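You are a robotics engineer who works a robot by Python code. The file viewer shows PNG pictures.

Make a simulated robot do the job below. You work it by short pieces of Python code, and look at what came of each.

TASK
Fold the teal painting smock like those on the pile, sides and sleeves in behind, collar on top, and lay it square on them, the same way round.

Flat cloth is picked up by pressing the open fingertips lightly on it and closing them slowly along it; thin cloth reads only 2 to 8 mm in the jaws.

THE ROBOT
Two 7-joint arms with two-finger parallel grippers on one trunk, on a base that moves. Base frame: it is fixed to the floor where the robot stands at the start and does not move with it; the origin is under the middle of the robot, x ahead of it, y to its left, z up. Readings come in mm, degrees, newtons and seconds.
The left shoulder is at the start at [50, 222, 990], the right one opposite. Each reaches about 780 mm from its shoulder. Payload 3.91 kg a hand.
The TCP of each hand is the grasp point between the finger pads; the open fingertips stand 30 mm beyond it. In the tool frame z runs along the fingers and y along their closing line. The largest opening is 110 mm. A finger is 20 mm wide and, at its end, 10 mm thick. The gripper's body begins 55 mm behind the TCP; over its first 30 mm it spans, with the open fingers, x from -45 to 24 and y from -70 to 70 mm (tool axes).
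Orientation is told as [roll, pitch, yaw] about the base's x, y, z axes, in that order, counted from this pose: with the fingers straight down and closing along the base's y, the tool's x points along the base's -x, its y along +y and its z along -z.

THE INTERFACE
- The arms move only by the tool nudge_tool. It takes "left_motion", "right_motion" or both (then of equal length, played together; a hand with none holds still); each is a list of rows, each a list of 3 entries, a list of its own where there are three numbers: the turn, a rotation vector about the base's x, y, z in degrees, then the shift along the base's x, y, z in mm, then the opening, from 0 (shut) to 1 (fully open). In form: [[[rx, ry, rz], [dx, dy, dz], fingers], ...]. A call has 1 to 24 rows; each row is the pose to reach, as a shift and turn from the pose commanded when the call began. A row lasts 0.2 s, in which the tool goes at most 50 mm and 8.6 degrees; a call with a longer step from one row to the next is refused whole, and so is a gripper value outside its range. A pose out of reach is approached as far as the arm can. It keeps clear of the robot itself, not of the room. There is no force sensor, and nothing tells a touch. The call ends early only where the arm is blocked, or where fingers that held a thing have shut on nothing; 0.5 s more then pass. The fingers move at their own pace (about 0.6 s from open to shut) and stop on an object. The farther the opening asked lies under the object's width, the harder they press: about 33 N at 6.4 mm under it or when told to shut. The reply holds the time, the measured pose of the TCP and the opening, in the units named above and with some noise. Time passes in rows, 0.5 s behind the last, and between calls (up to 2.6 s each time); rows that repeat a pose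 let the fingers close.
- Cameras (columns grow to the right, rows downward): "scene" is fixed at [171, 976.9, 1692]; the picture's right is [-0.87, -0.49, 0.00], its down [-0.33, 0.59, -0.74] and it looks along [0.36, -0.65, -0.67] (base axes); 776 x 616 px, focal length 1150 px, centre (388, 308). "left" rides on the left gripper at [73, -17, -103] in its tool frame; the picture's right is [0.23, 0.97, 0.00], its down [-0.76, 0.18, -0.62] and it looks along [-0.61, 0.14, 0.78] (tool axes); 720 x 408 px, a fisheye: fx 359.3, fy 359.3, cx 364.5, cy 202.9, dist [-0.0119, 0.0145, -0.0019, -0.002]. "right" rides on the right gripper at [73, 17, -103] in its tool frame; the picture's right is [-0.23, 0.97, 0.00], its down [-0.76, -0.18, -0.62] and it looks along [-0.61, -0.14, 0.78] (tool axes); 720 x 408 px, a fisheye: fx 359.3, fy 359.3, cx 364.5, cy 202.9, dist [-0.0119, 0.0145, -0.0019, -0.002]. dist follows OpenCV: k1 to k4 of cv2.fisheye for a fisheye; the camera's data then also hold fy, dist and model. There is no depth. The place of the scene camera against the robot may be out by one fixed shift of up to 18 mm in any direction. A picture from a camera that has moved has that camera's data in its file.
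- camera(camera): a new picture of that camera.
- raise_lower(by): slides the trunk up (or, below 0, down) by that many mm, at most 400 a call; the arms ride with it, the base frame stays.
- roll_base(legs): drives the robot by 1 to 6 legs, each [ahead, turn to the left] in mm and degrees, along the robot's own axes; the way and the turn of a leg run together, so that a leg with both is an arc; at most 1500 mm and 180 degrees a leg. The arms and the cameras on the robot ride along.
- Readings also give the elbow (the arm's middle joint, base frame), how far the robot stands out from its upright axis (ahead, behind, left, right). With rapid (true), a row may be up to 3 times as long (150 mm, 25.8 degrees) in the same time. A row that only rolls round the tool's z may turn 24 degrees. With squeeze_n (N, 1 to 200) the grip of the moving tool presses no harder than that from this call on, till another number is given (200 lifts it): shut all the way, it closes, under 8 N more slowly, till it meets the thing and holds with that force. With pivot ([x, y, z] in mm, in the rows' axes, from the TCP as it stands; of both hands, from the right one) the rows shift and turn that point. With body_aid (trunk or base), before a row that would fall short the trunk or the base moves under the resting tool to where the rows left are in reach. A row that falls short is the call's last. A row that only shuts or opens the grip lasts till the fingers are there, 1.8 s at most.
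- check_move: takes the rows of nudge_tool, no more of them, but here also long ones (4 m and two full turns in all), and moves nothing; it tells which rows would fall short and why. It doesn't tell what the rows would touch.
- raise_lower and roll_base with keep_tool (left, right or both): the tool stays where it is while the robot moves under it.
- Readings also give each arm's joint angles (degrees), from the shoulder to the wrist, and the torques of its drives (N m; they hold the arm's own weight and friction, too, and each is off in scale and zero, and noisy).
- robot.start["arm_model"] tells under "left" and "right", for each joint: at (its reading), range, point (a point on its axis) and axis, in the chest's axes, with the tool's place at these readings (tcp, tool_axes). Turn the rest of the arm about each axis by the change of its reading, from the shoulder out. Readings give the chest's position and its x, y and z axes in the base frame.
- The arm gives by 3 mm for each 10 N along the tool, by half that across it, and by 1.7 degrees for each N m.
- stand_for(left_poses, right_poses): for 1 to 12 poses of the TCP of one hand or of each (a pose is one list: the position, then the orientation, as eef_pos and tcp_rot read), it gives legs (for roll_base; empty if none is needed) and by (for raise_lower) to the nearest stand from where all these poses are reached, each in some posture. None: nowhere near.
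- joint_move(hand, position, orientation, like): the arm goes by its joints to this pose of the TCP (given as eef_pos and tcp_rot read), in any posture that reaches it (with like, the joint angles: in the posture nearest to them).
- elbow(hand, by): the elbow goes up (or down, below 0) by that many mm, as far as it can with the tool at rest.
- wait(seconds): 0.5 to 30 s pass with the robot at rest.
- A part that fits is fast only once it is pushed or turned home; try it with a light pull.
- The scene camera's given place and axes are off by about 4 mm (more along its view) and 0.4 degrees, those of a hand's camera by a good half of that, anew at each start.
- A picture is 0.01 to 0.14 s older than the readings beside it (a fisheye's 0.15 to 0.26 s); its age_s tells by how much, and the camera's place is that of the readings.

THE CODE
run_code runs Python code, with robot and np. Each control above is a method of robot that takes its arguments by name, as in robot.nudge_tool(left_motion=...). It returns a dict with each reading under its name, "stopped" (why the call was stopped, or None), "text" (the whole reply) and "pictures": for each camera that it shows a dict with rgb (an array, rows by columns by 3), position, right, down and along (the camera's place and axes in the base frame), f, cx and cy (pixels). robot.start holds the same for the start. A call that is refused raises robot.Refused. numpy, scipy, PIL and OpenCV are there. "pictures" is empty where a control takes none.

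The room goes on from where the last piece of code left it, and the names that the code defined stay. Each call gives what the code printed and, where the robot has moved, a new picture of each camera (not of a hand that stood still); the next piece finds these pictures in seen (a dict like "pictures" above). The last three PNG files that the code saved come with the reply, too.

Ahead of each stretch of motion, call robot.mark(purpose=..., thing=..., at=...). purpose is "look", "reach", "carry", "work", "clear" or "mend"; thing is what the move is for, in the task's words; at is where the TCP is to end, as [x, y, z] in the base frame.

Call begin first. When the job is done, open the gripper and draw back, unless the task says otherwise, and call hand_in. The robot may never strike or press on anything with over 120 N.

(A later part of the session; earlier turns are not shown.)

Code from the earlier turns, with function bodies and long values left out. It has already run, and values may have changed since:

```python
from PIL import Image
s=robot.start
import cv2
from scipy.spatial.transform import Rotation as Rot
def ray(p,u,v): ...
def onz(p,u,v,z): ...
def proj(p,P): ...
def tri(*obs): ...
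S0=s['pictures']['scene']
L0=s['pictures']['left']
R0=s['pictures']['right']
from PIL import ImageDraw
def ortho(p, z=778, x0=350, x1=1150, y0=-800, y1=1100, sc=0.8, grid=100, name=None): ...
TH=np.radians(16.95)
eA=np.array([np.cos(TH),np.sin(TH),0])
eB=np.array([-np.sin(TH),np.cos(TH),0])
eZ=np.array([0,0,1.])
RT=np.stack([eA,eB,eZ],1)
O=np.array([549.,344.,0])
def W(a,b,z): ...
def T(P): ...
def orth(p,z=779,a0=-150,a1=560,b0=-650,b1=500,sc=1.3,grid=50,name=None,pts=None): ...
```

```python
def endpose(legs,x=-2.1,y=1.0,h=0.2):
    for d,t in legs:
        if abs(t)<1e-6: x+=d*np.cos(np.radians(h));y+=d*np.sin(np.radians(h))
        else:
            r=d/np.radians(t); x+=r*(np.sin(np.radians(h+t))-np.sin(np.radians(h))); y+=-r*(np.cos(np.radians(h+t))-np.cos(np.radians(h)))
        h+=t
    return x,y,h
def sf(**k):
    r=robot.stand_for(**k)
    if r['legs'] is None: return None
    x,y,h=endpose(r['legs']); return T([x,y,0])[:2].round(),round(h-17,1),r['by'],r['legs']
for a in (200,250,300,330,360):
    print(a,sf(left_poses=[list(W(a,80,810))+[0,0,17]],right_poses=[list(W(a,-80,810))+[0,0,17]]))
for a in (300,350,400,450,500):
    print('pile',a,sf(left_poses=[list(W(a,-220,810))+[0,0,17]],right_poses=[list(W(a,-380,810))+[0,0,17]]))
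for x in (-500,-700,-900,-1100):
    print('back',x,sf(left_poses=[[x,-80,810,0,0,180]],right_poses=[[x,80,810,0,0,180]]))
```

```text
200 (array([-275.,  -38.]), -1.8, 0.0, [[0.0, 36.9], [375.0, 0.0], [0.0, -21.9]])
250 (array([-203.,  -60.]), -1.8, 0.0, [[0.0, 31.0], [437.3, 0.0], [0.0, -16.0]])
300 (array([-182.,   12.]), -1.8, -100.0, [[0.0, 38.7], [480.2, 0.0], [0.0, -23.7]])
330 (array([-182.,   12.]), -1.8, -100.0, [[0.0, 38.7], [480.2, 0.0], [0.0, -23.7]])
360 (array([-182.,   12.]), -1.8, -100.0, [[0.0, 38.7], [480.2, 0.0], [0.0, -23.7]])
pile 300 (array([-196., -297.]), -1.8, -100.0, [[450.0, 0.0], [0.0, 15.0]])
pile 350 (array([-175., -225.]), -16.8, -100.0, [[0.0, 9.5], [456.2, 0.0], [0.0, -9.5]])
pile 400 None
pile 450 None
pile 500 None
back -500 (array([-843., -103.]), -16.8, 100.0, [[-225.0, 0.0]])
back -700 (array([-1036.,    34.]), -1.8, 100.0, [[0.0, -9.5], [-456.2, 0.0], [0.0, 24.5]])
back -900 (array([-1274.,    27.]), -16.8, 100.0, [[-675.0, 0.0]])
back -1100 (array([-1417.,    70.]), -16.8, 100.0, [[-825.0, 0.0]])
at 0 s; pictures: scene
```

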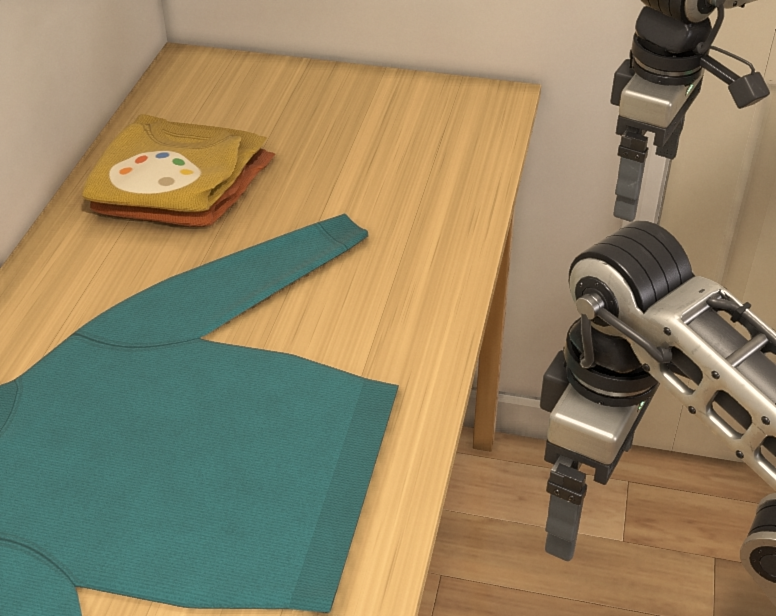

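```python
from scipy.optimize import least_squares
AM=s['arm_model']
def fk(h,q,full=False):
    m=AM[h];R=np.eye(3);t=np.zeros(3);pts=[]
    for i in range(7):
        ax=np.array(m['axis'][i]);ax/=np.linalg.norm(ax);p=np.array(m['point'][i])
        pts.append(R@p+t)
        Ri=Rot.from_rotvec(ax*np.radians(q[i]-m['at'][i])).as_matrix()
        t=R@(p-Ri@p)+t;R=R@Ri
    P=R@np.array(m['tcp'])+t;Rt=R@np.array(m['tool_axes']).T
    return (P,Rt,pts) if full else (P,Rt)
R00=np.diag([-1.,1,-1])
def ik(h,P,Rt,q0,w=0.02):
    lo,hi=np.array(AM[h]['range']).T
    def f(q):
        p,r=fk(h,q); return np.r_[p-P,np.degrees(Rot.from_matrix(r@Rt.T).as_rotvec())*3,w*(q-q0)]
    r=least_squares(f,np.clip(q0,lo+3.1,hi-3.1),bounds=(lo+3,hi-3))
    return r.x,np.linalg.norm(r.fun[:6])
def E(rx=0,ry=0,rz=0): return Rot.from_euler('xyz',[rx,ry,rz],degrees=True).as_matrix()
def track(h,q,poses,stand,zc=990,n=4):
    Rb=E(rz=stand[2]);out=[]
    p0,r0=fk(h,q)
    for (P,Rw) in poses:
        p1=Rb.T@(np.array(P,float)-[stand[0],stand[1],zc]);r1=Rb.T@Rw@R00
        rv=Rot.from_matrix(r1@r0.T).as_rotvec()
        for k in range(1,n+1):
            q,e=ik(h,p0+(p1-p0)*k/n,Rot.from_rotvec(rv*k/n).as_matrix()@r0,q)
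        p0,r0=p1,r1
        el=Rb@fk(h,q,True)[2][3]+[stand[0],stand[1],zc]
        print(h,np.round(P),'err %.1f'%e,q.round(),'elbow',el.round())
    return q
st=(-200,0,0)
qr=np.array(AM['right']['at']);ql=np.array(AM['left']['at'])
q=track('right',qr,[((115,-410,810),E(rz=40)),((115,-170,1050),E()),((115,76,815),E()),((35,-130,810),E()),((35,-60,815),E(rx=-30)),((400,-70,810),E(ry=-15)),((30,-70,820),E())],st)
q=track('left',ql,[((115,410,810),E(rz=-40)),((115,-76,815),E()),((340,-165,810),E(ry=-25)),((340,-20,815),E(ry=-25)),((35,130,810),E()),((400,70,810),E(ry=-15))],st)
print('cabinet',T(onz(L0,644,172,0)),T(onz(L0,680,5,0)))
```

```text
right [ 115 -410  810] err 52.9 [ 144.   87. -144.  127.  -96.   94. -169.] elbow [-122. -519. 1001.]
right [ 115 -170 1050] err 0.0 [ 131.   46.  -88.  110.  -50.  108. -108.] elbow [  16. -421. 1138.]
right [115  76 815] err 0.0 [ 109.   -0. -103.  102.  -74.   74.  -82.] elbow [ 133. -202. 1081.]
right [  35 -130  810] err 17.7 [ 113.   39. -110.  141.  -78.   75.  -84.] elbow [  76. -395. 1080.]
right [ 35 -60 815] err 0.0 [ 115.    1. -108.  122.  -65.   90.  -69.] elbow [ 124. -208. 1108.]
right [400 -70 810] err 0.0 [ 101.   11. -110.   62.  -83.   69. -130.] elbow [ 141. -263. 1040.]
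right [ 30 -70 820] err 0.0 [ 116.   25. -106.  140.  -78.   69.  -71.] elbow [ 101. -332. 1108.]
left [115 410 810] err 0.0 [ 18. 102. -24. 121.  97. -80. -14.] elbow [-150.  515. 1047.]
left [115 -76 815] err 129.9 [-63. 144.  68. 132. 101. -45.  91.] elbow [  78.  382. 1098.]
left [ 340 -165  810] err 235.3 [-63. 144.  62. 116.  73. -29.  86.] elbow [  78.  383. 1095.]
left [340 -20 815] err 126.4 [-63. 144.  59. 112.  77. -38.  80.] elbow [  78.  383. 1095.]
left [ 35 130 810] err 17.8 [-63. 142.  67. 141. 104. -72.  96.] elbow [  73.  391. 1095.]
left [400  70 810] err 104.2 [-63. 144.  55.  98.  94. -41.  59.] elbow [  78.  384. 1093.]
cabinet [ 507.20700917 1394.09091645    0.        ] [-273.11382347 1333.47484989    0.        ]
at 0 s; pictures: none, as the robot has not moved
```

```python
def sols(h,P,Rw,stand,zc=990,n=30,seed=0,show=4):
    rng=np.random.default_rng(seed);lo,hi=np.array(AM[h]['range']).T
    Rb=E(rz=stand[2]);p1=Rb.T@(np.array(P,float)-[stand[0],stand[1],zc]);r1=Rb.T@Rw@R00
    out=[]
    for i in range(n):
        q,e=ik(h,p1,r1,rng.uniform(lo,hi),w=0.005)
        if e<1:
            el=Rb@fk(h,q,True)[2][3]+[stand[0],stand[1],zc]
            out.append((min((q-lo).min(),(hi-q).min()),q.round(),el.round()))
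    out.sort(key=lambda o:-o[0])
    print(h,P,len(out))
    for o in out[:show]: print('   margin %.0f'%o[0],o[1],o[2])
    return out
_=sols('left',(115,410,810),E(),st,show=6)
_=sols('left',(340,-165,810),E(ry=-25),st)
_=sols('left',(35,130,810),E(),st)
_=sols('right',(115,-410,810),E(),st,show=6)
_=sols('right',(115,-410,810),E(rz=40),st)
_=sols('right',(35,-130,810),E(),st)
```

```text
left (115, 410, 810) 18
   margin 23 [ 32.  98. -35. 121.  95. -85.  26.] [-152.  519. 1023.]
   margin 23 [ 48.  96. -48. 121.  93. -88.  26.] [-152.  520. 1009.]
   margin 23 [ 61.  95. -60. 121.  92. -89.  26.] [-152.  520. 1002.]
   margin 18 [ 102.   94.  -99.  121.  -89.   93. -154.] [-151.  520.  986.]
   margin 18 [  52.   95.  -52.  121.  -87.   88. -154.] [-152.  520. 1007.]
   margin 15 [   4.  114.  -18.  121.  -75.   68. -157.] [-139.  497. 1105.]
left (340, -165, 810) 0
left (35, 130, 810) 0
right (115, -410, 810) 18
   margin 23 [ 61.  95. -60. 121.  92. -89.  26.] [-152. -520. 1002.]
   margin 23 [ 48.  96. -48. 121.  93. -88.  26.] [-152. -520. 1010.]
   margin 23 [ 32.  98. -35. 121.  95. -85.  26.] [-152. -519. 1023.]
   margin 18 [ 102.   94.  -99.  121.  -89.   93. -154.] [-151. -520.  986.]
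   margin 18 [  52.   95.  -52.  121.  -87.   88. -154.] [-152. -520. 1007.]
   margin 15 [   4.  114.  -18.  121.  -75.   68. -157.] [-139. -497. 1105.]
right (115, -410, 810) 23
   margin 23 [ 61.  95. -60. 121.  92. -89. -14.] [-152. -520. 1002.]
   margin 23 [ 48.  96. -49. 121.  93. -88. -14.] [-152. -520. 1009.]
   margin 23 [ 15. 104. -21. 121.  99. -78. -15.] [-149. -513. 1058.]
   margin 13 [ 132.  -10.  127.  121. -120.  -50. -125.] [  79. -186. 1178.]
right (35, -130, 810) 0
at 0 s; pictures: none, as the robot has not moved
```

```python
tgt=W(-228,0,0)
def f(v):
    x,y,h=endpose([[110,v[0]],[v[1],0],[110,16.95-0.2-v[0]]],0,0,0.0)
    return [x-tgt[0],y-tgt[1]]
v=least_squares(f,[45,250]).x
legs=[[110,float(v[0])],[float(v[1]),0],[110,float(16.95-v[0])]]
print(legs,tgt)
robot.mark(purpose="reach",thing="teal painting smock",at=[float(x) for x in W(-228+403,26,1033)])
r=robot.roll_base(legs=legs)
print(r['text'])
```

```text
[[110, 50.167441356441365], [224.73751737541033, 0], [110, -33.21744135644137]] [330.90442619 277.52955028   0.        ]
t: 5.9
left_eef_pos: [503.2, 763.3, 1016.1]
left_tcp_rot: [0.0, -0.1, 17.6]
left_finger_gap: 110.0
left_joint angles: [12.8, 116.9, 10.0, 106.1, 122.8, -103.3, 19.5]
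left_joint torques: [2.6, 12.65, 4.94, -2.61, 0.29, -0.1, -0.06]
left_elbow: [225.0, 755.0, 1129.0]
right_eef_pos: [711.0, 426.8, 1033.3]
right_tcp_rot: [0.0, 0.0, 17.6]
right_finger_gap: 110.0
right_joint angles: [129.0, 5.8, -98.1, 74.4, -51.6, 97.1, -111.7]
right_joint torques: [8.23, 2.28, 3.54, -4.05, 0.03, -0.05, -0.02]
right_elbow: [675.0, 144.0, 1175.0]
trunk travel left (down, up): [-232.0, 250.0]
robot x, y, heading: [338.9, 280.9, 17.8]
stands out: [450.0, 290.0, 560.0, 300.0]
chest position: [334.6, 280.4, 990.1]
chest axes: [[0.9534, 0.3018, 0.0001], [-0.3018, 0.9534, -0.0001], [-0.0001, 0.0, 1.0]]
at 6 s; pictures: scene, right, left
```

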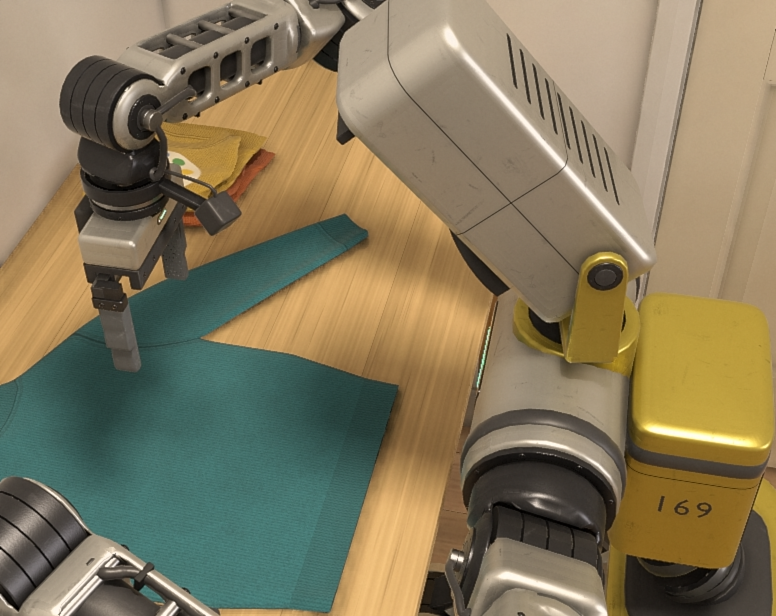

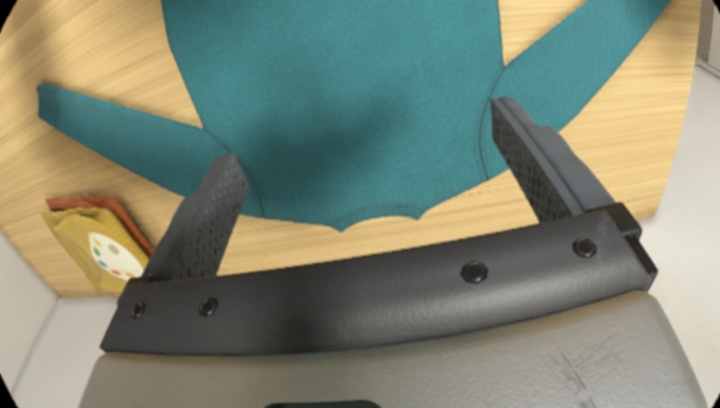

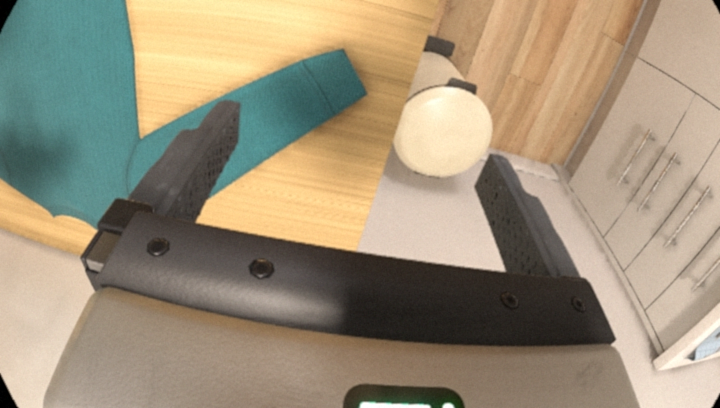

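```python
last=r
S1,L1,R1=seen['scene'],seen['left'],seen['right']
orth(L1,name='o1.png');orth(R1,name='o2.png')
def zoom(p,u,v,hw=20,k=12):
    im=Image.fromarray(p['rgb']).crop((u-hw,v-hw,u+hw,v+hw)).resize((2*hw*k,2*hw*k),Image.BICUBIC)
    d=ImageDraw.Draw(im,'RGBA')
    for i in range(-hw,hw):
        if (u+i)%10==0: d.line([((i+hw+.5)*k,0),((i+hw+.5)*k,2*hw*k)],fill=(255,0,0,90));d.text(((i+hw+.5)*k+2,0),str(u+i),fill=(255,0,0))
        if (v+i)%10==0: d.line([(0,(i+hw+.5)*k),(2*hw*k,(i+hw+.5)*k)],fill=(255,0,0,90));d.text((0,(i+hw+.5)*k+2),str(v+i),fill=(255,0,0))
    return im
def sheet(ims,n,name):
    w=max(i.width for i in ims);h=max(i.height for i in ims)
    S=Image.new('RGB',(w*n,h*((len(ims)+n-1)//n)))
    for k,i in enumerate(ims): S.paste(i,((k%n)*w,(k//n)*h))
    S.save(name)
sheet([zoom(S0,76,586,k=9),zoom(L1,140,141,k=9),zoom(R1,505,66,k=9),zoom(S0,201,339,k=9),zoom(R1,203,128,k=9),zoom(S0,346,214,k=9),zoom(R1,40,116,k=9),zoom(L1,54,217,k=9),zoom(R1,342,231,k=9),zoom(L1,344,50,k=9),zoom(L1,367,94,k=9),zoom(R1,418,218,k=9)],4,'z.png')
```

```text
at 6 s; pictures: o1.png, o2.png, z.png
```

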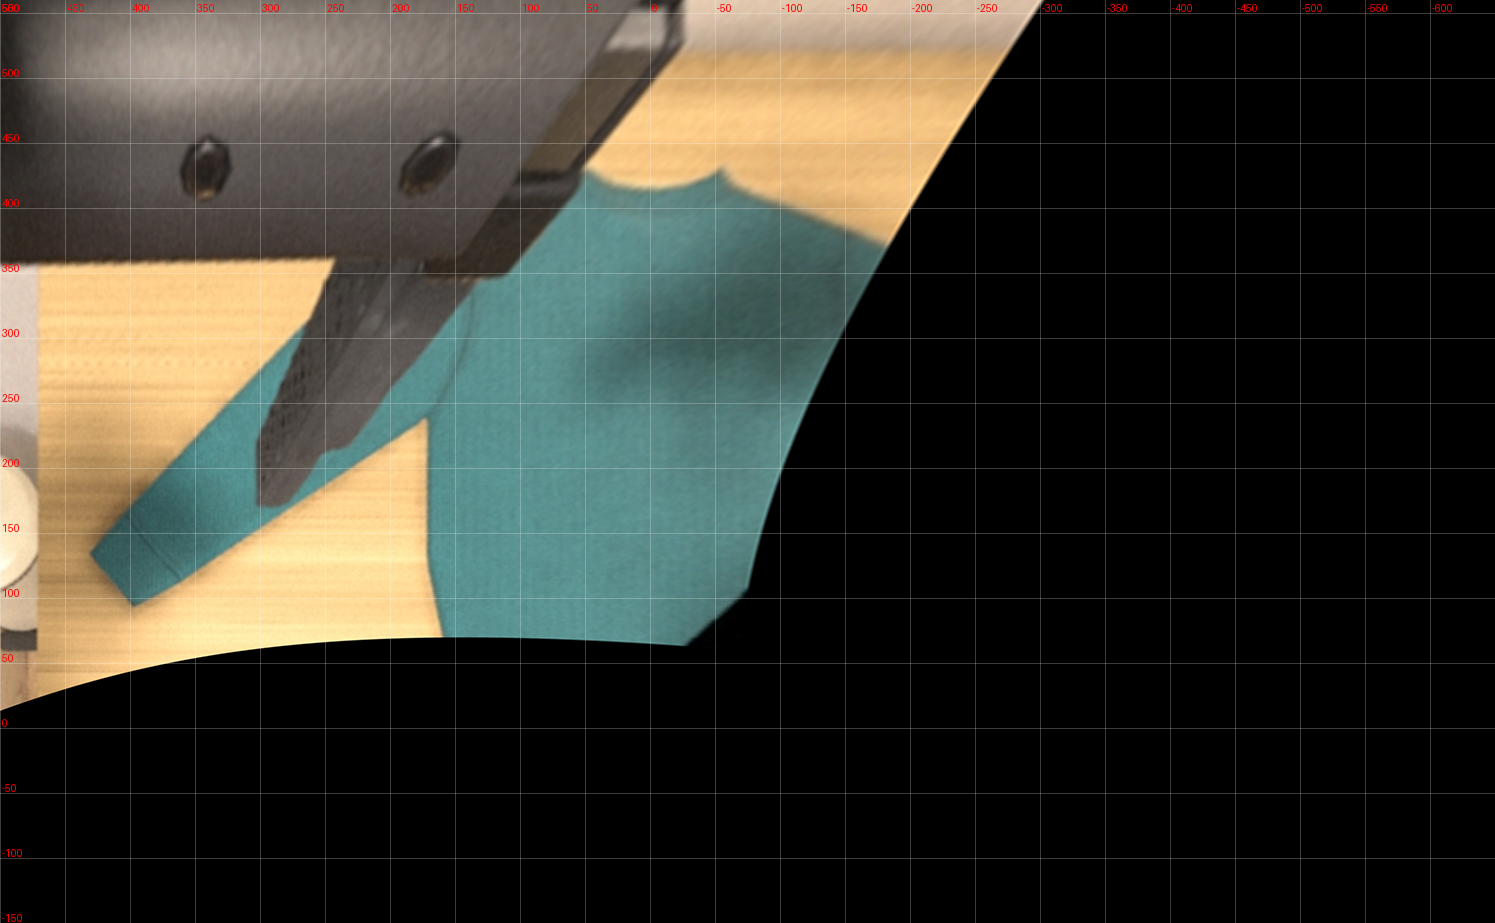

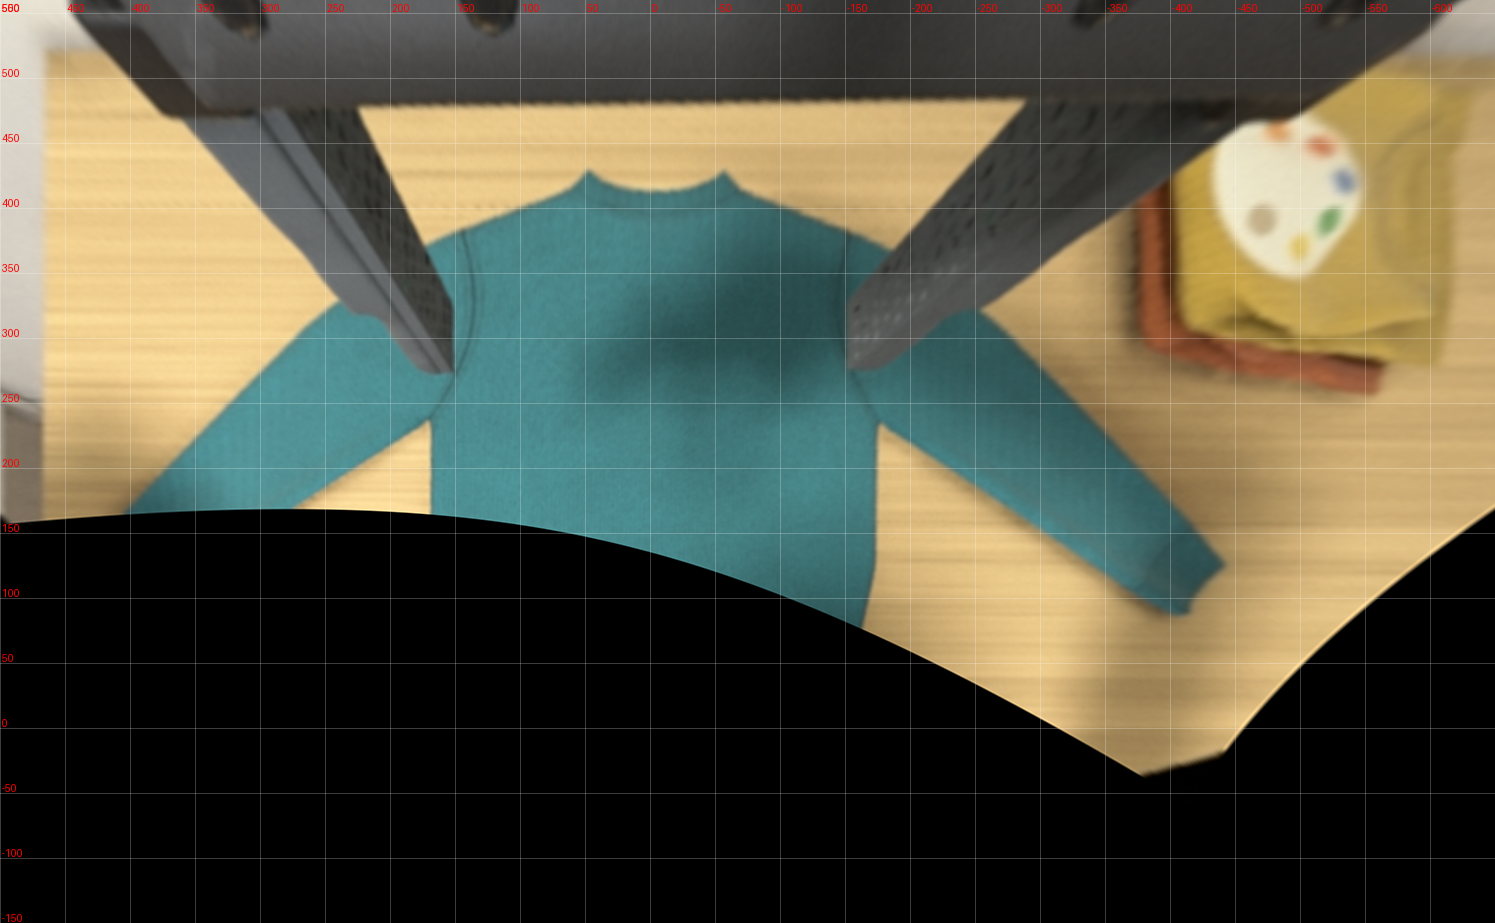

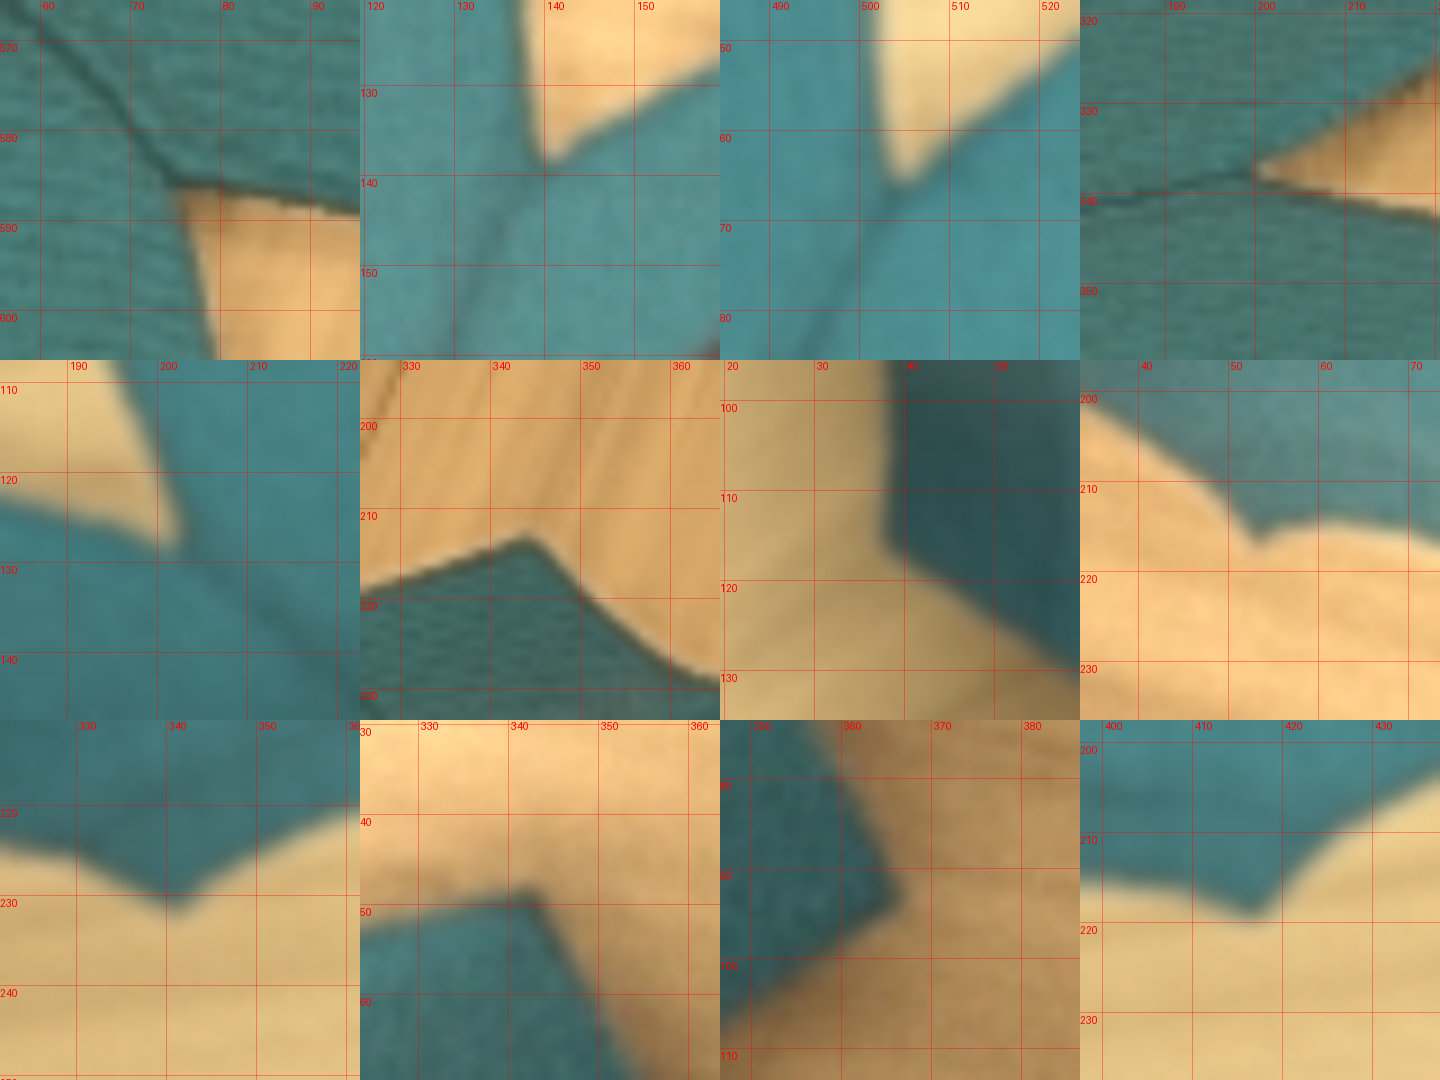

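```python
def tt(*o):
    X,e=tri(*o); return T(X).round(1),[float(x) for x in e]
print('pitL',tt((S0,75,586),(L1,140,140)),tt((L1,140,140),(R1,504,67)),tt((S0,75,586),(R1,504,67)))
print('pitR',tt((S0,199,337.7),(R1,203,129)))
print('cuffR',tt((S0,344.5,213),(R1,37.5,116.5)))
print('neck',tt((L1,53.5,217.5),(R1,341.3,232.3)))
sheet([zoom(S0,160,170,hw=50,k=7),zoom(R1,115,255,hw=50,k=7),zoom(S0,240,165,hw=50,k=7),zoom(R1,70,215,hw=50,k=7)],2,'z.png')
print([k for k in last])
```

```text
pitL (array([240. , 172.2, 780.3]), [0.3, 0.3]) (array([240.3, 170.6, 777.4]), [1.5, 1.5]) (array([240. , 170.2, 777.3]), [1.2, 1.2])
pitR (array([ 241. , -182. ,  769.8]), [2.0, 2.0])
cuffR (array([ 124.1, -407.6,  803.7]), [1.3, 1.3])
neck (array([433.6, -57.9, 776. ]), [1.4, 1.4])
['stopped', 'text', 't', 'left_eef_pos', 'left_tcp_rot', 'left_finger_gap', 'left_joint angles', 'left_joint torques', 'left_elbow', 'right_eef_pos', 'right_tcp_rot', 'right_finger_gap', 'right_joint angles', 'right_joint torques', 'right_elbow', 'trunk travel left (down, up)', 'robot x, y, heading', 'stands out', 'chest position', 'chest axes', 'pictures']
at 6 s; pictures: z.png
```

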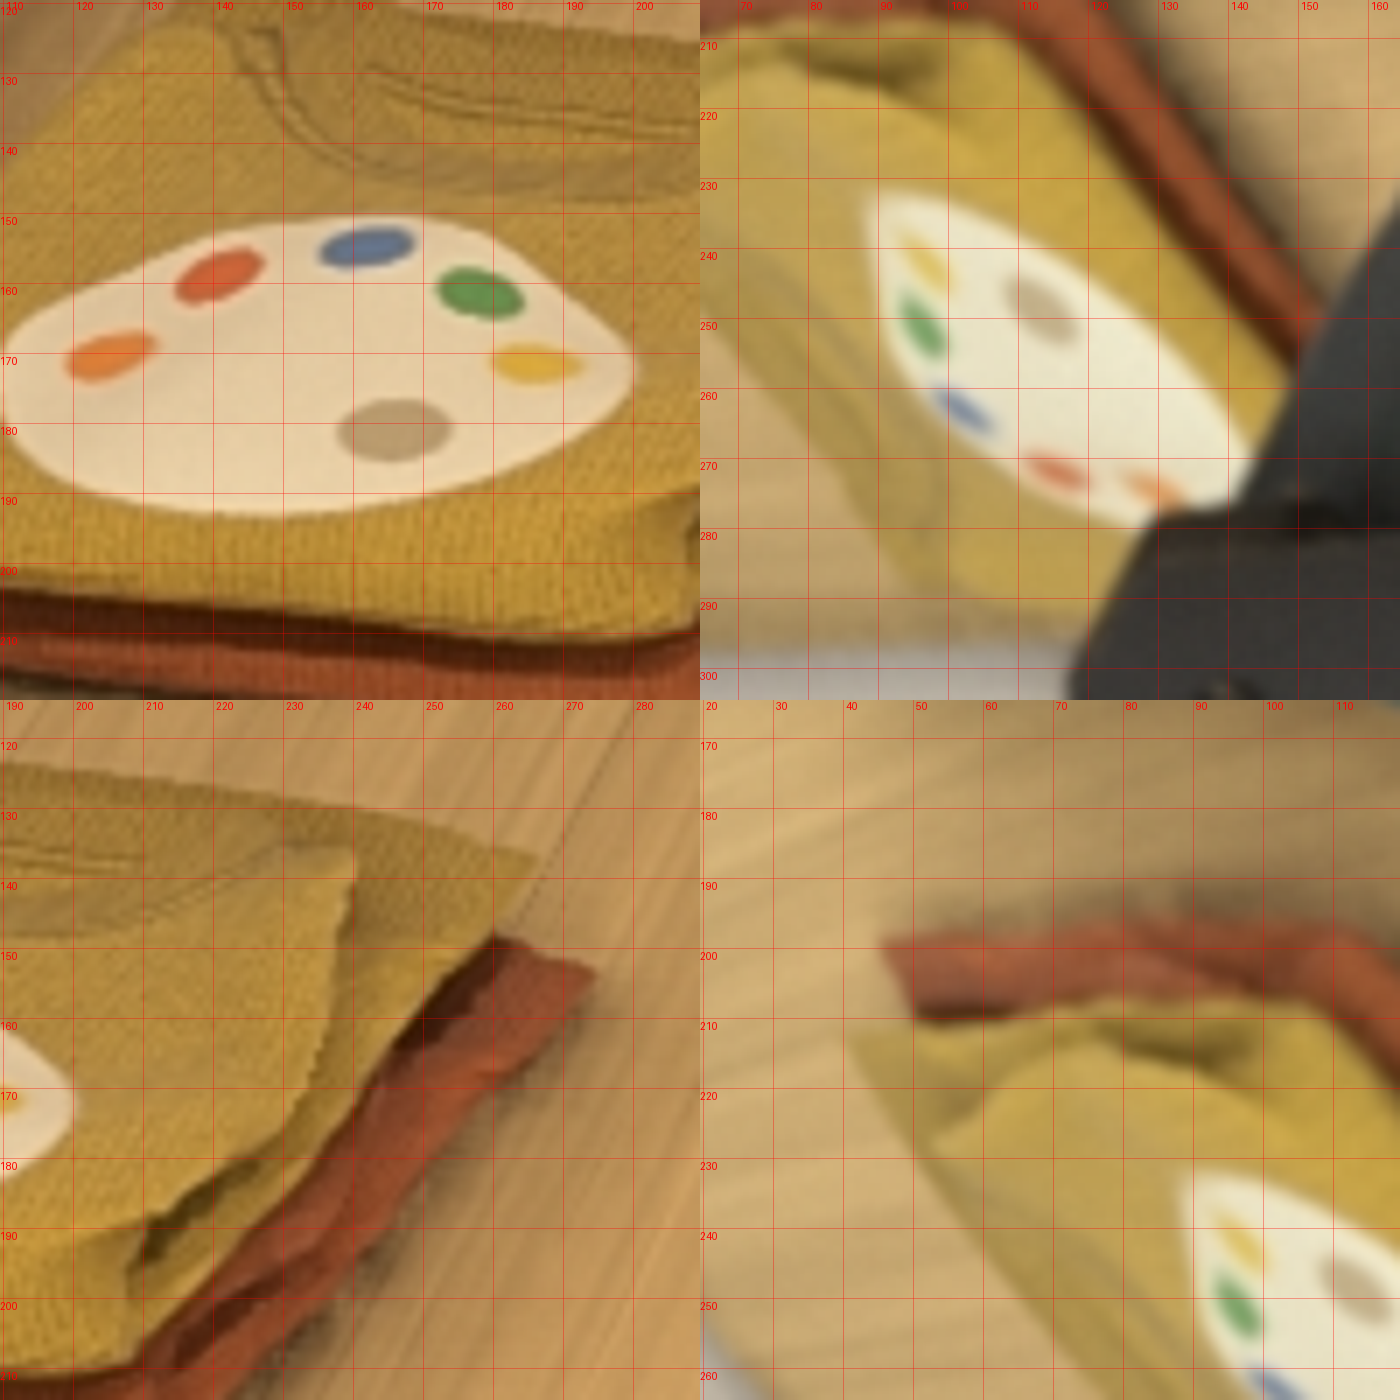

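```python
from scipy.spatial.transform import Slerp
from scipy.interpolate import PchipInterpolator
ZT=777.0
cmd={}
def meas(r,h):
    P=np.array(r[h+'_eef_pos'],float);Rw=E(*r[h+'_tcp_rot'])
    return P,Rw
def tip_of(P,Rw): return P+Rw@np.array([0,0,-30.])
def sync(r,hands=('left','right')):
    for h in hands:
        P,Rw=meas(r,h); g=cmd[h][2] if h in cmd else 110.
        cmd[h]=(T(tip_of(P,Rw)),RT.T@Rw,g)
sync(last)
def tcpW(tip,Rt): 
    Rw=RT@Rt; return W(*tip)-Rw@np.array([0,0,-30.]),Rw
def path(h,wps,ns,start=None):
    """wps: [(tip(a,b,z),R_table,gap)], ns: rows per leg; smooth curve through them"""
    p0,R0_,g0=start or cmd[h]
    Ps=np.array([p0]+[w[0] for w in wps],float);Rs=[R0_]+[w[1] for w in wps];Gs=np.array([g0]+[w[2] for w in wps],float)
    ts=np.r_[0,np.cumsum(ns)];t=np.arange(1,ts[-1]+1)
    P=PchipInterpolator(ts,Ps)(t) if len(wps)>1 else p0+(Ps[1]-p0)*(t/ts[-1])[:,None]
    Rr=Slerp(ts,Rot.from_matrix(np.array(Rs)))(t).as_matrix();G=np.interp(t,ts,Gs)
    return [(P[i],Rr[i],G[i]) for i in range(len(t))]
def rows(h,seq):
    P0,Rw0=tcpW(*cmd[h][:2]);out=[]
    for p,Rt,g in seq:
        P,Rw=tcpW(p,Rt)
        out.append([[float(x) for x in np.degrees(Rot.from_matrix(Rw@Rw0.T).as_rotvec())],[float(x) for x in P-P0],float(np.clip(g/110,0,1))])
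    return out
def steps(h,seq):
    pr=tcpW(*cmd[h][:2]);m=[0,0]
    for p,Rt,g in seq:
        c=tcpW(p,Rt);m=[max(m[0],np.linalg.norm(c[0]-pr[0])),max(m[1],np.degrees(Rot.from_matrix(c[1]@pr[1].T).magnitude()))];pr=c
    return np.round(m,1)
def pad(L,R_):
    if L and R_:
        n=max(len(L),len(R_));L=L+[L[-1]]*(n-len(L));R_=R_+[R_[-1]]*(n-len(R_))
    return L,R_
def chk(L=None,R=None):
    L,R=pad(L,R);k={}
    if L: k['left_motion']=rows('left',L);print('L',len(L),steps('left',L))
    if R: k['right_motion']=rows('right',R);print('R',len(R),steps('right',R))
    print(robot.check_move(**k)['text'])
def rep(r,hands=('left','right')):
    for h in hands:
        P,Rw=meas(r,h);tp=T(tip_of(P,Rw))
        print(h,'tip',tp.round(1),'err',(tp-cmd[h][0]).round(1),'rot',Rot.from_matrix(RT.T@Rw).as_euler('xyz',degrees=True).round(1),'gap',r[h+'_finger_gap'],'\n   q',r[h+'_joint angles'],'tau',r[h+'_joint torques'],'elb',T(r[h+'_elbow']).round())
    print('t',r['t'],'stopped',r['stopped'],'chest',T(r['chest position']).round())
def go(L=None,R=None,purpose=None,thing='teal painting smock',**kw):
    global last
    L,R=pad(L,R);k={}
    if L: k['left_motion']=rows('left',L)
    if R: k['right_motion']=rows('right',R)
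    if purpose:
        e=(R or L)[-1]; robot.mark(purpose=purpose,thing=thing,at=[float(x) for x in tcpW(e[0],e[1])[0]])
    r=robot.nudge_tool(**k,**kw);last=r
    if L: cmd['left']=L[-1]
    if R: cmd['right']=R[-1]
    rep(r,[h for h,x in(('left',L),('right',R)) if x])
    if r['stopped']: print(r['text'])
    return r
print(cmd)
nR=np.array([0.66,0.75,0]);nR/=np.linalg.norm(nR)
cR=np.array([112,-417,0])+18*nR
Rs=path('right',[((150,-250,930),E(rz=-25),70),((cR[0],cR[1],840),E(rz=-41),44),((cR[0],cR[1],800),E(rz=-41),44)],[7,5,2])
chk(R=Rs)
```

```text
{'left': (array([ 78.48341914, 414.43840405, 986.10004569]), array([[ 9.99934127e-01, -1.13443968e-02, -1.74521605e-03],
       [ 1.13443795e-02,  9.99935650e-01, -1.97996975e-05],
       [ 1.74532837e-03, -5.42101086e-20,  9.99998477e-01]]), 110.0), 'right': (array([ 179.10191313,   31.97412569, 1003.3       ]), array([[ 0.99993565, -0.0113444 ,  0.        ],
       [ 0.0113444 ,  0.99993565,  0.        ],
       [ 0.        ,  0.        ,  1.        ]]), 110.0)}
R 14 [45.8  3.7]
every row is in reach
at 6 s; pictures: scene
```

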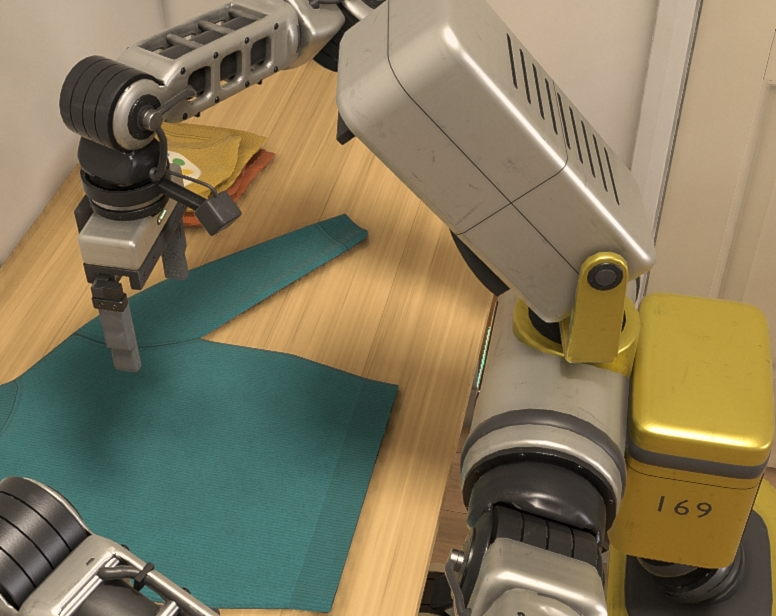

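```python
r=go(R=Rs,purpose='reach',thing='right cuff of the teal painting smock')
```

```text
right tip [ 123.7 -403.9  799.7] err [-0.2 -0.4 -0.3] rot [  0.2   0.1 -40.9] gap 43.9 
   q [123.4, 88.5, -118.2, 114.9, -86.9, 94.2, -112.2] tau [3.82, -5.6, 4.71, -0.54, -0.1, -0.13, 0.03] elb [-142. -517.  997.]
t 9.0 stopped None chest [-223.    2.  991.]
at 9 s; pictures: scene, right
```

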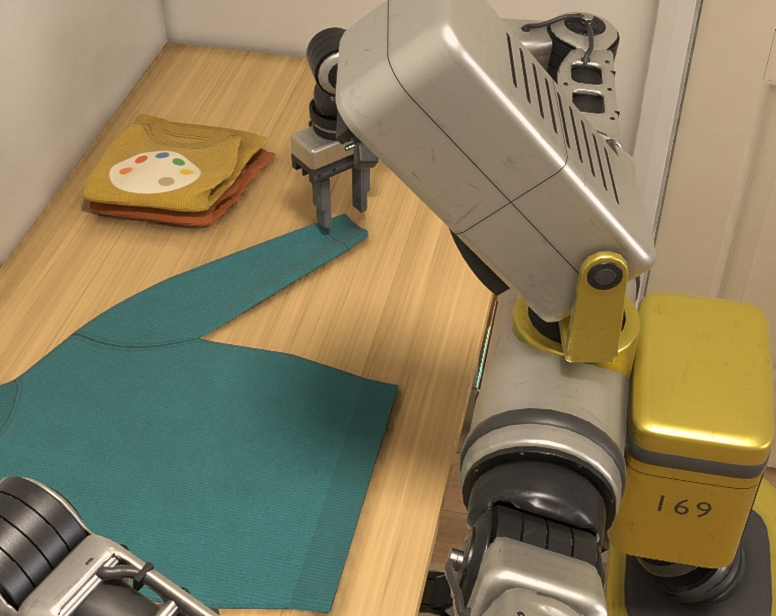

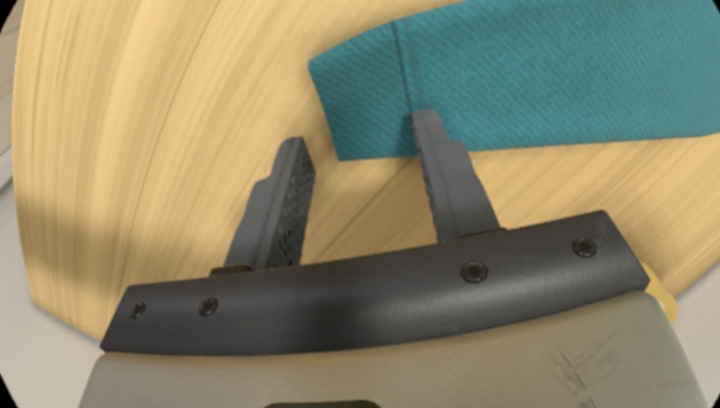

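```python
R2=seen['right']
def tips(h,pose=None):
    p,Rt,g=pose or cmd[h]
    return [np.array(p)+Rt@np.array([x,y,0]) for x in(-10,10) for y in(-g/2-10,-g/2,g/2,g/2+10)]
orth(R2,z=779,a0=40,a1=260,b0=-500,b1=-240,sc=4,grid=20,name='o1.png',pts=tips('right'))
print(tt((S0,344.5,213),(R2,338.5,160.5)),tt((R1,37.5,116.5),(R2,338.5,160.5)))
Image.fromarray(R2['rgb']).crop((240,0,560,260)).resize((1280,1040),Image.BICUBIC).save('r.png')
print([proj(R2,W(*t)).round() for t in tips('right')])
print([proj(seen['scene'],W(*t)).round() for t in tips('right')])
sheet([zoom(seen['scene'],343,215,hw=40,k=12)],1,'z.png')
```

```text
(array([ 126.2, -424.3,  788.3]), [2.4, 2.4]) (array([ 123.5, -421.7,  794. ]), [1.5, 1.5])
[array([285., 137.]), array([307., 132.]), array([412., 110.]), array([437., 105.]), array([300., 175.]), array([321., 171.]), array([420., 151.]), array([442., 147.])]
[array([369., 211.]), array([363., 214.]), array([334., 227.]), array([328., 229.]), array([360., 203.]), array([353., 206.]), array([325., 219.]), array([319., 222.])]
at 9 s; pictures: o1.png, r.png, z.png
```

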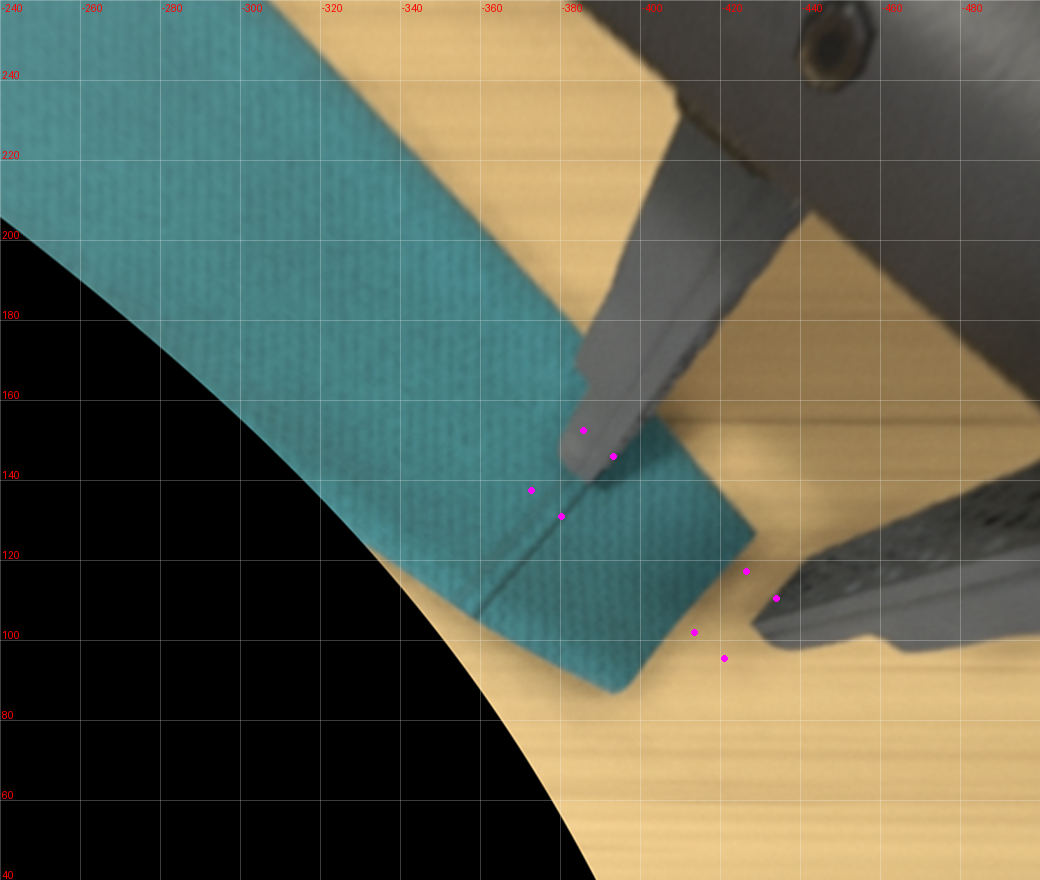

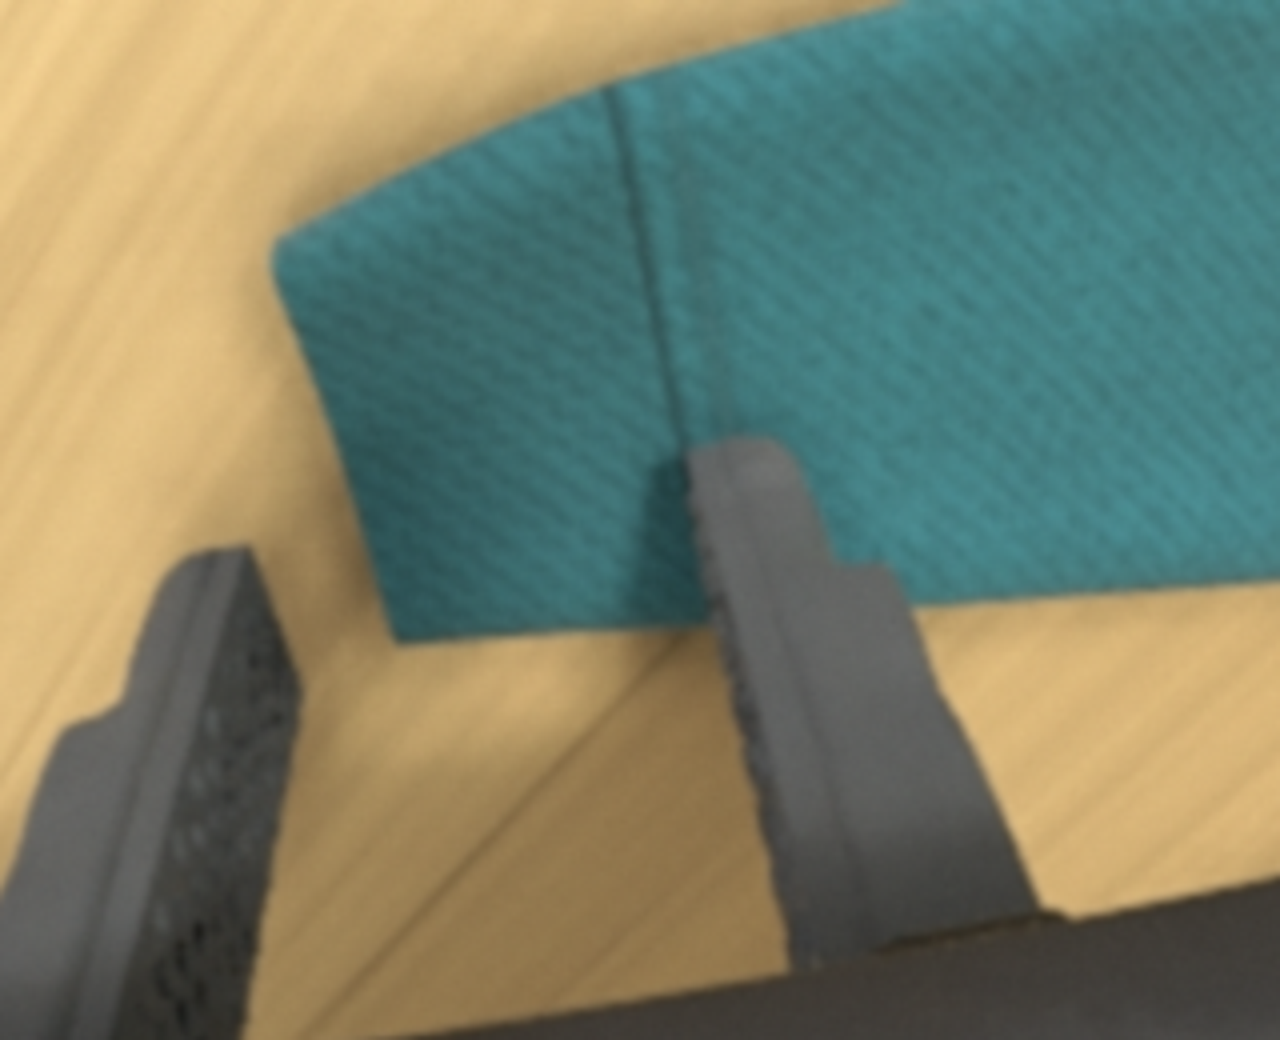

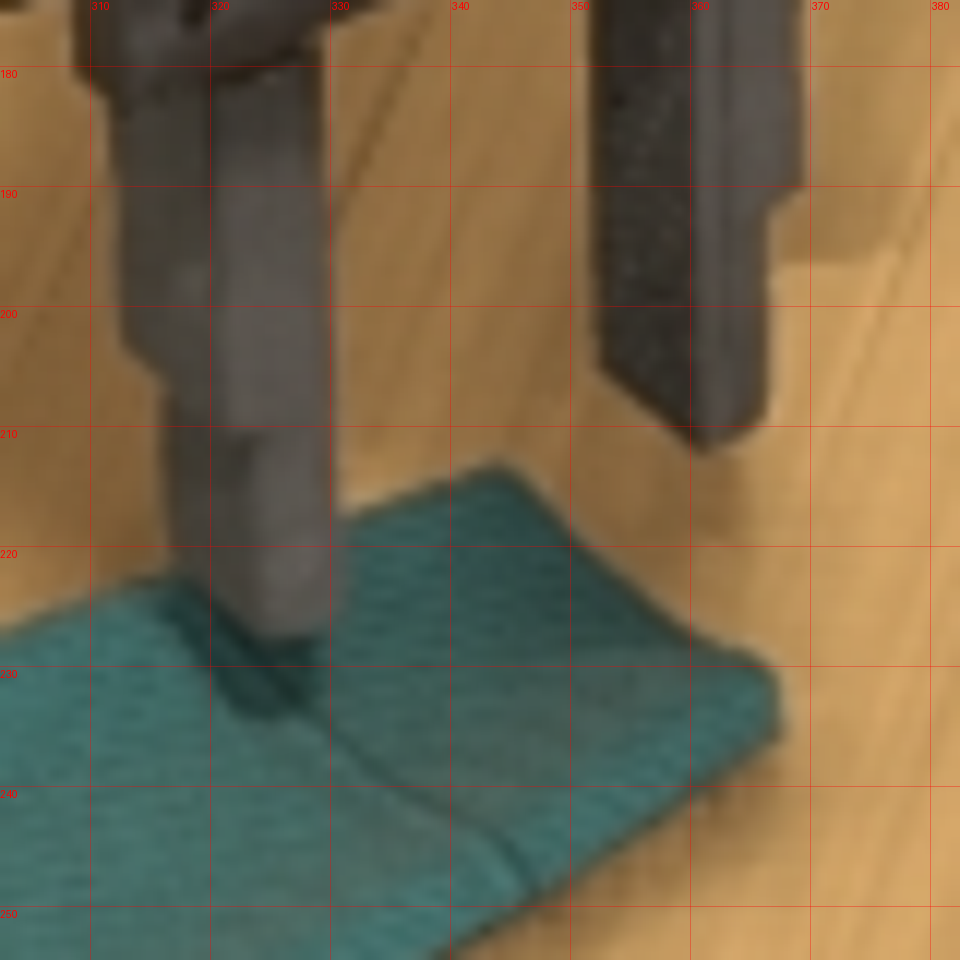

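```python
def jac(h,q):
    J=np.zeros((3,7))
    p,Rt=fk(h,q);t0=p+Rt@[0,0,30]
    for i in range(7):
        d=np.array(q,float);d[i]+=0.01;p,Rt=fk(h,d);J[:,i]=(p+Rt@[0,0,30]-t0)/np.radians(0.01)/1000
    return J
def force(h,r1,r0):
    J=jac(h,r1[h+'_joint angles']);dt=np.array(r1[h+'_joint torques'])-np.array(r0[h+'_joint torques'])
    return (-np.linalg.lstsq(J.T,dt,rcond=None)[0]).round(1)
r0=last
cR=np.array([122.5,-402.5])
r=go(R=path('right',[((*cR,782),E(rz=-41),44),((*cR,774),E(rz=-41),44)],[2,2]),purpose='reach',thing='right cuff of the teal painting smock')
print(force('right',r,r0))
```

```text
right tip [ 123.1 -402.3  781.4] err [0.6 0.2 7.4] rot [  0.9  -0.3 -40.8] gap 43.4 
   q [120.8, 89.3, -119.2, 115.6, -88.7, 90.5, -112.3] tau [0.38, -4.37, 0.95, 0.24, -0.1, -0.52, -0.02] elb [-145. -517.  993.]
t 10.1 stopped None chest [-224.    2.  991.]
[-0.4 -1.7 12.8]
at 10 s; pictures: scene, right
```

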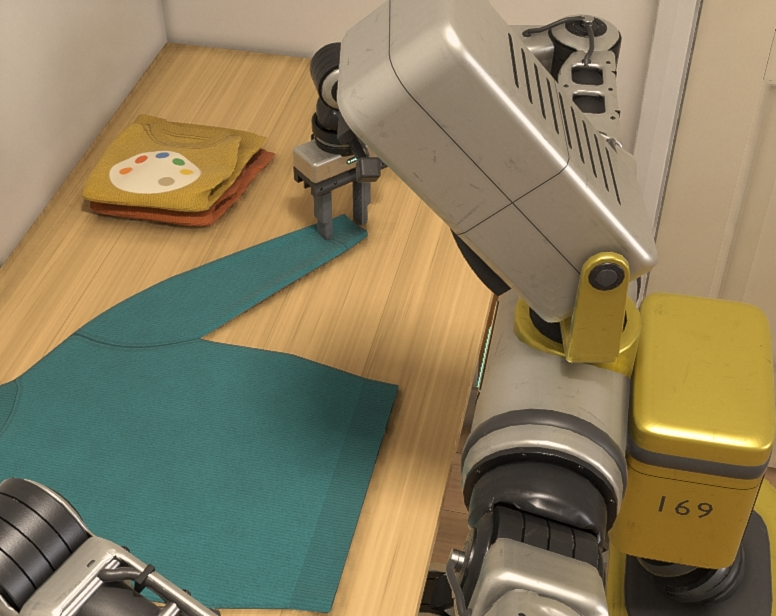

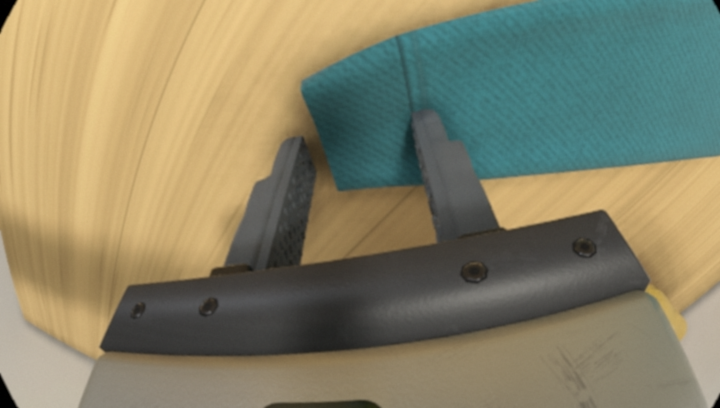

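```python
R3=seen['right']
Image.fromarray(R3['rgb']).crop((240,0,560,260)).resize((1280,1040),Image.BICUBIC).save('r.png')
sheet([zoom(seen['scene'],343,225,hw=40,k=12)],1,'z.png')
print(tt((R3,338,190.5),(R2,338.5,160.5)))
```

```text
(array([ 117.5, -412. ,  810.1]), [0.4, 0.4])
at 10 s; pictures: r.png, z.png
```

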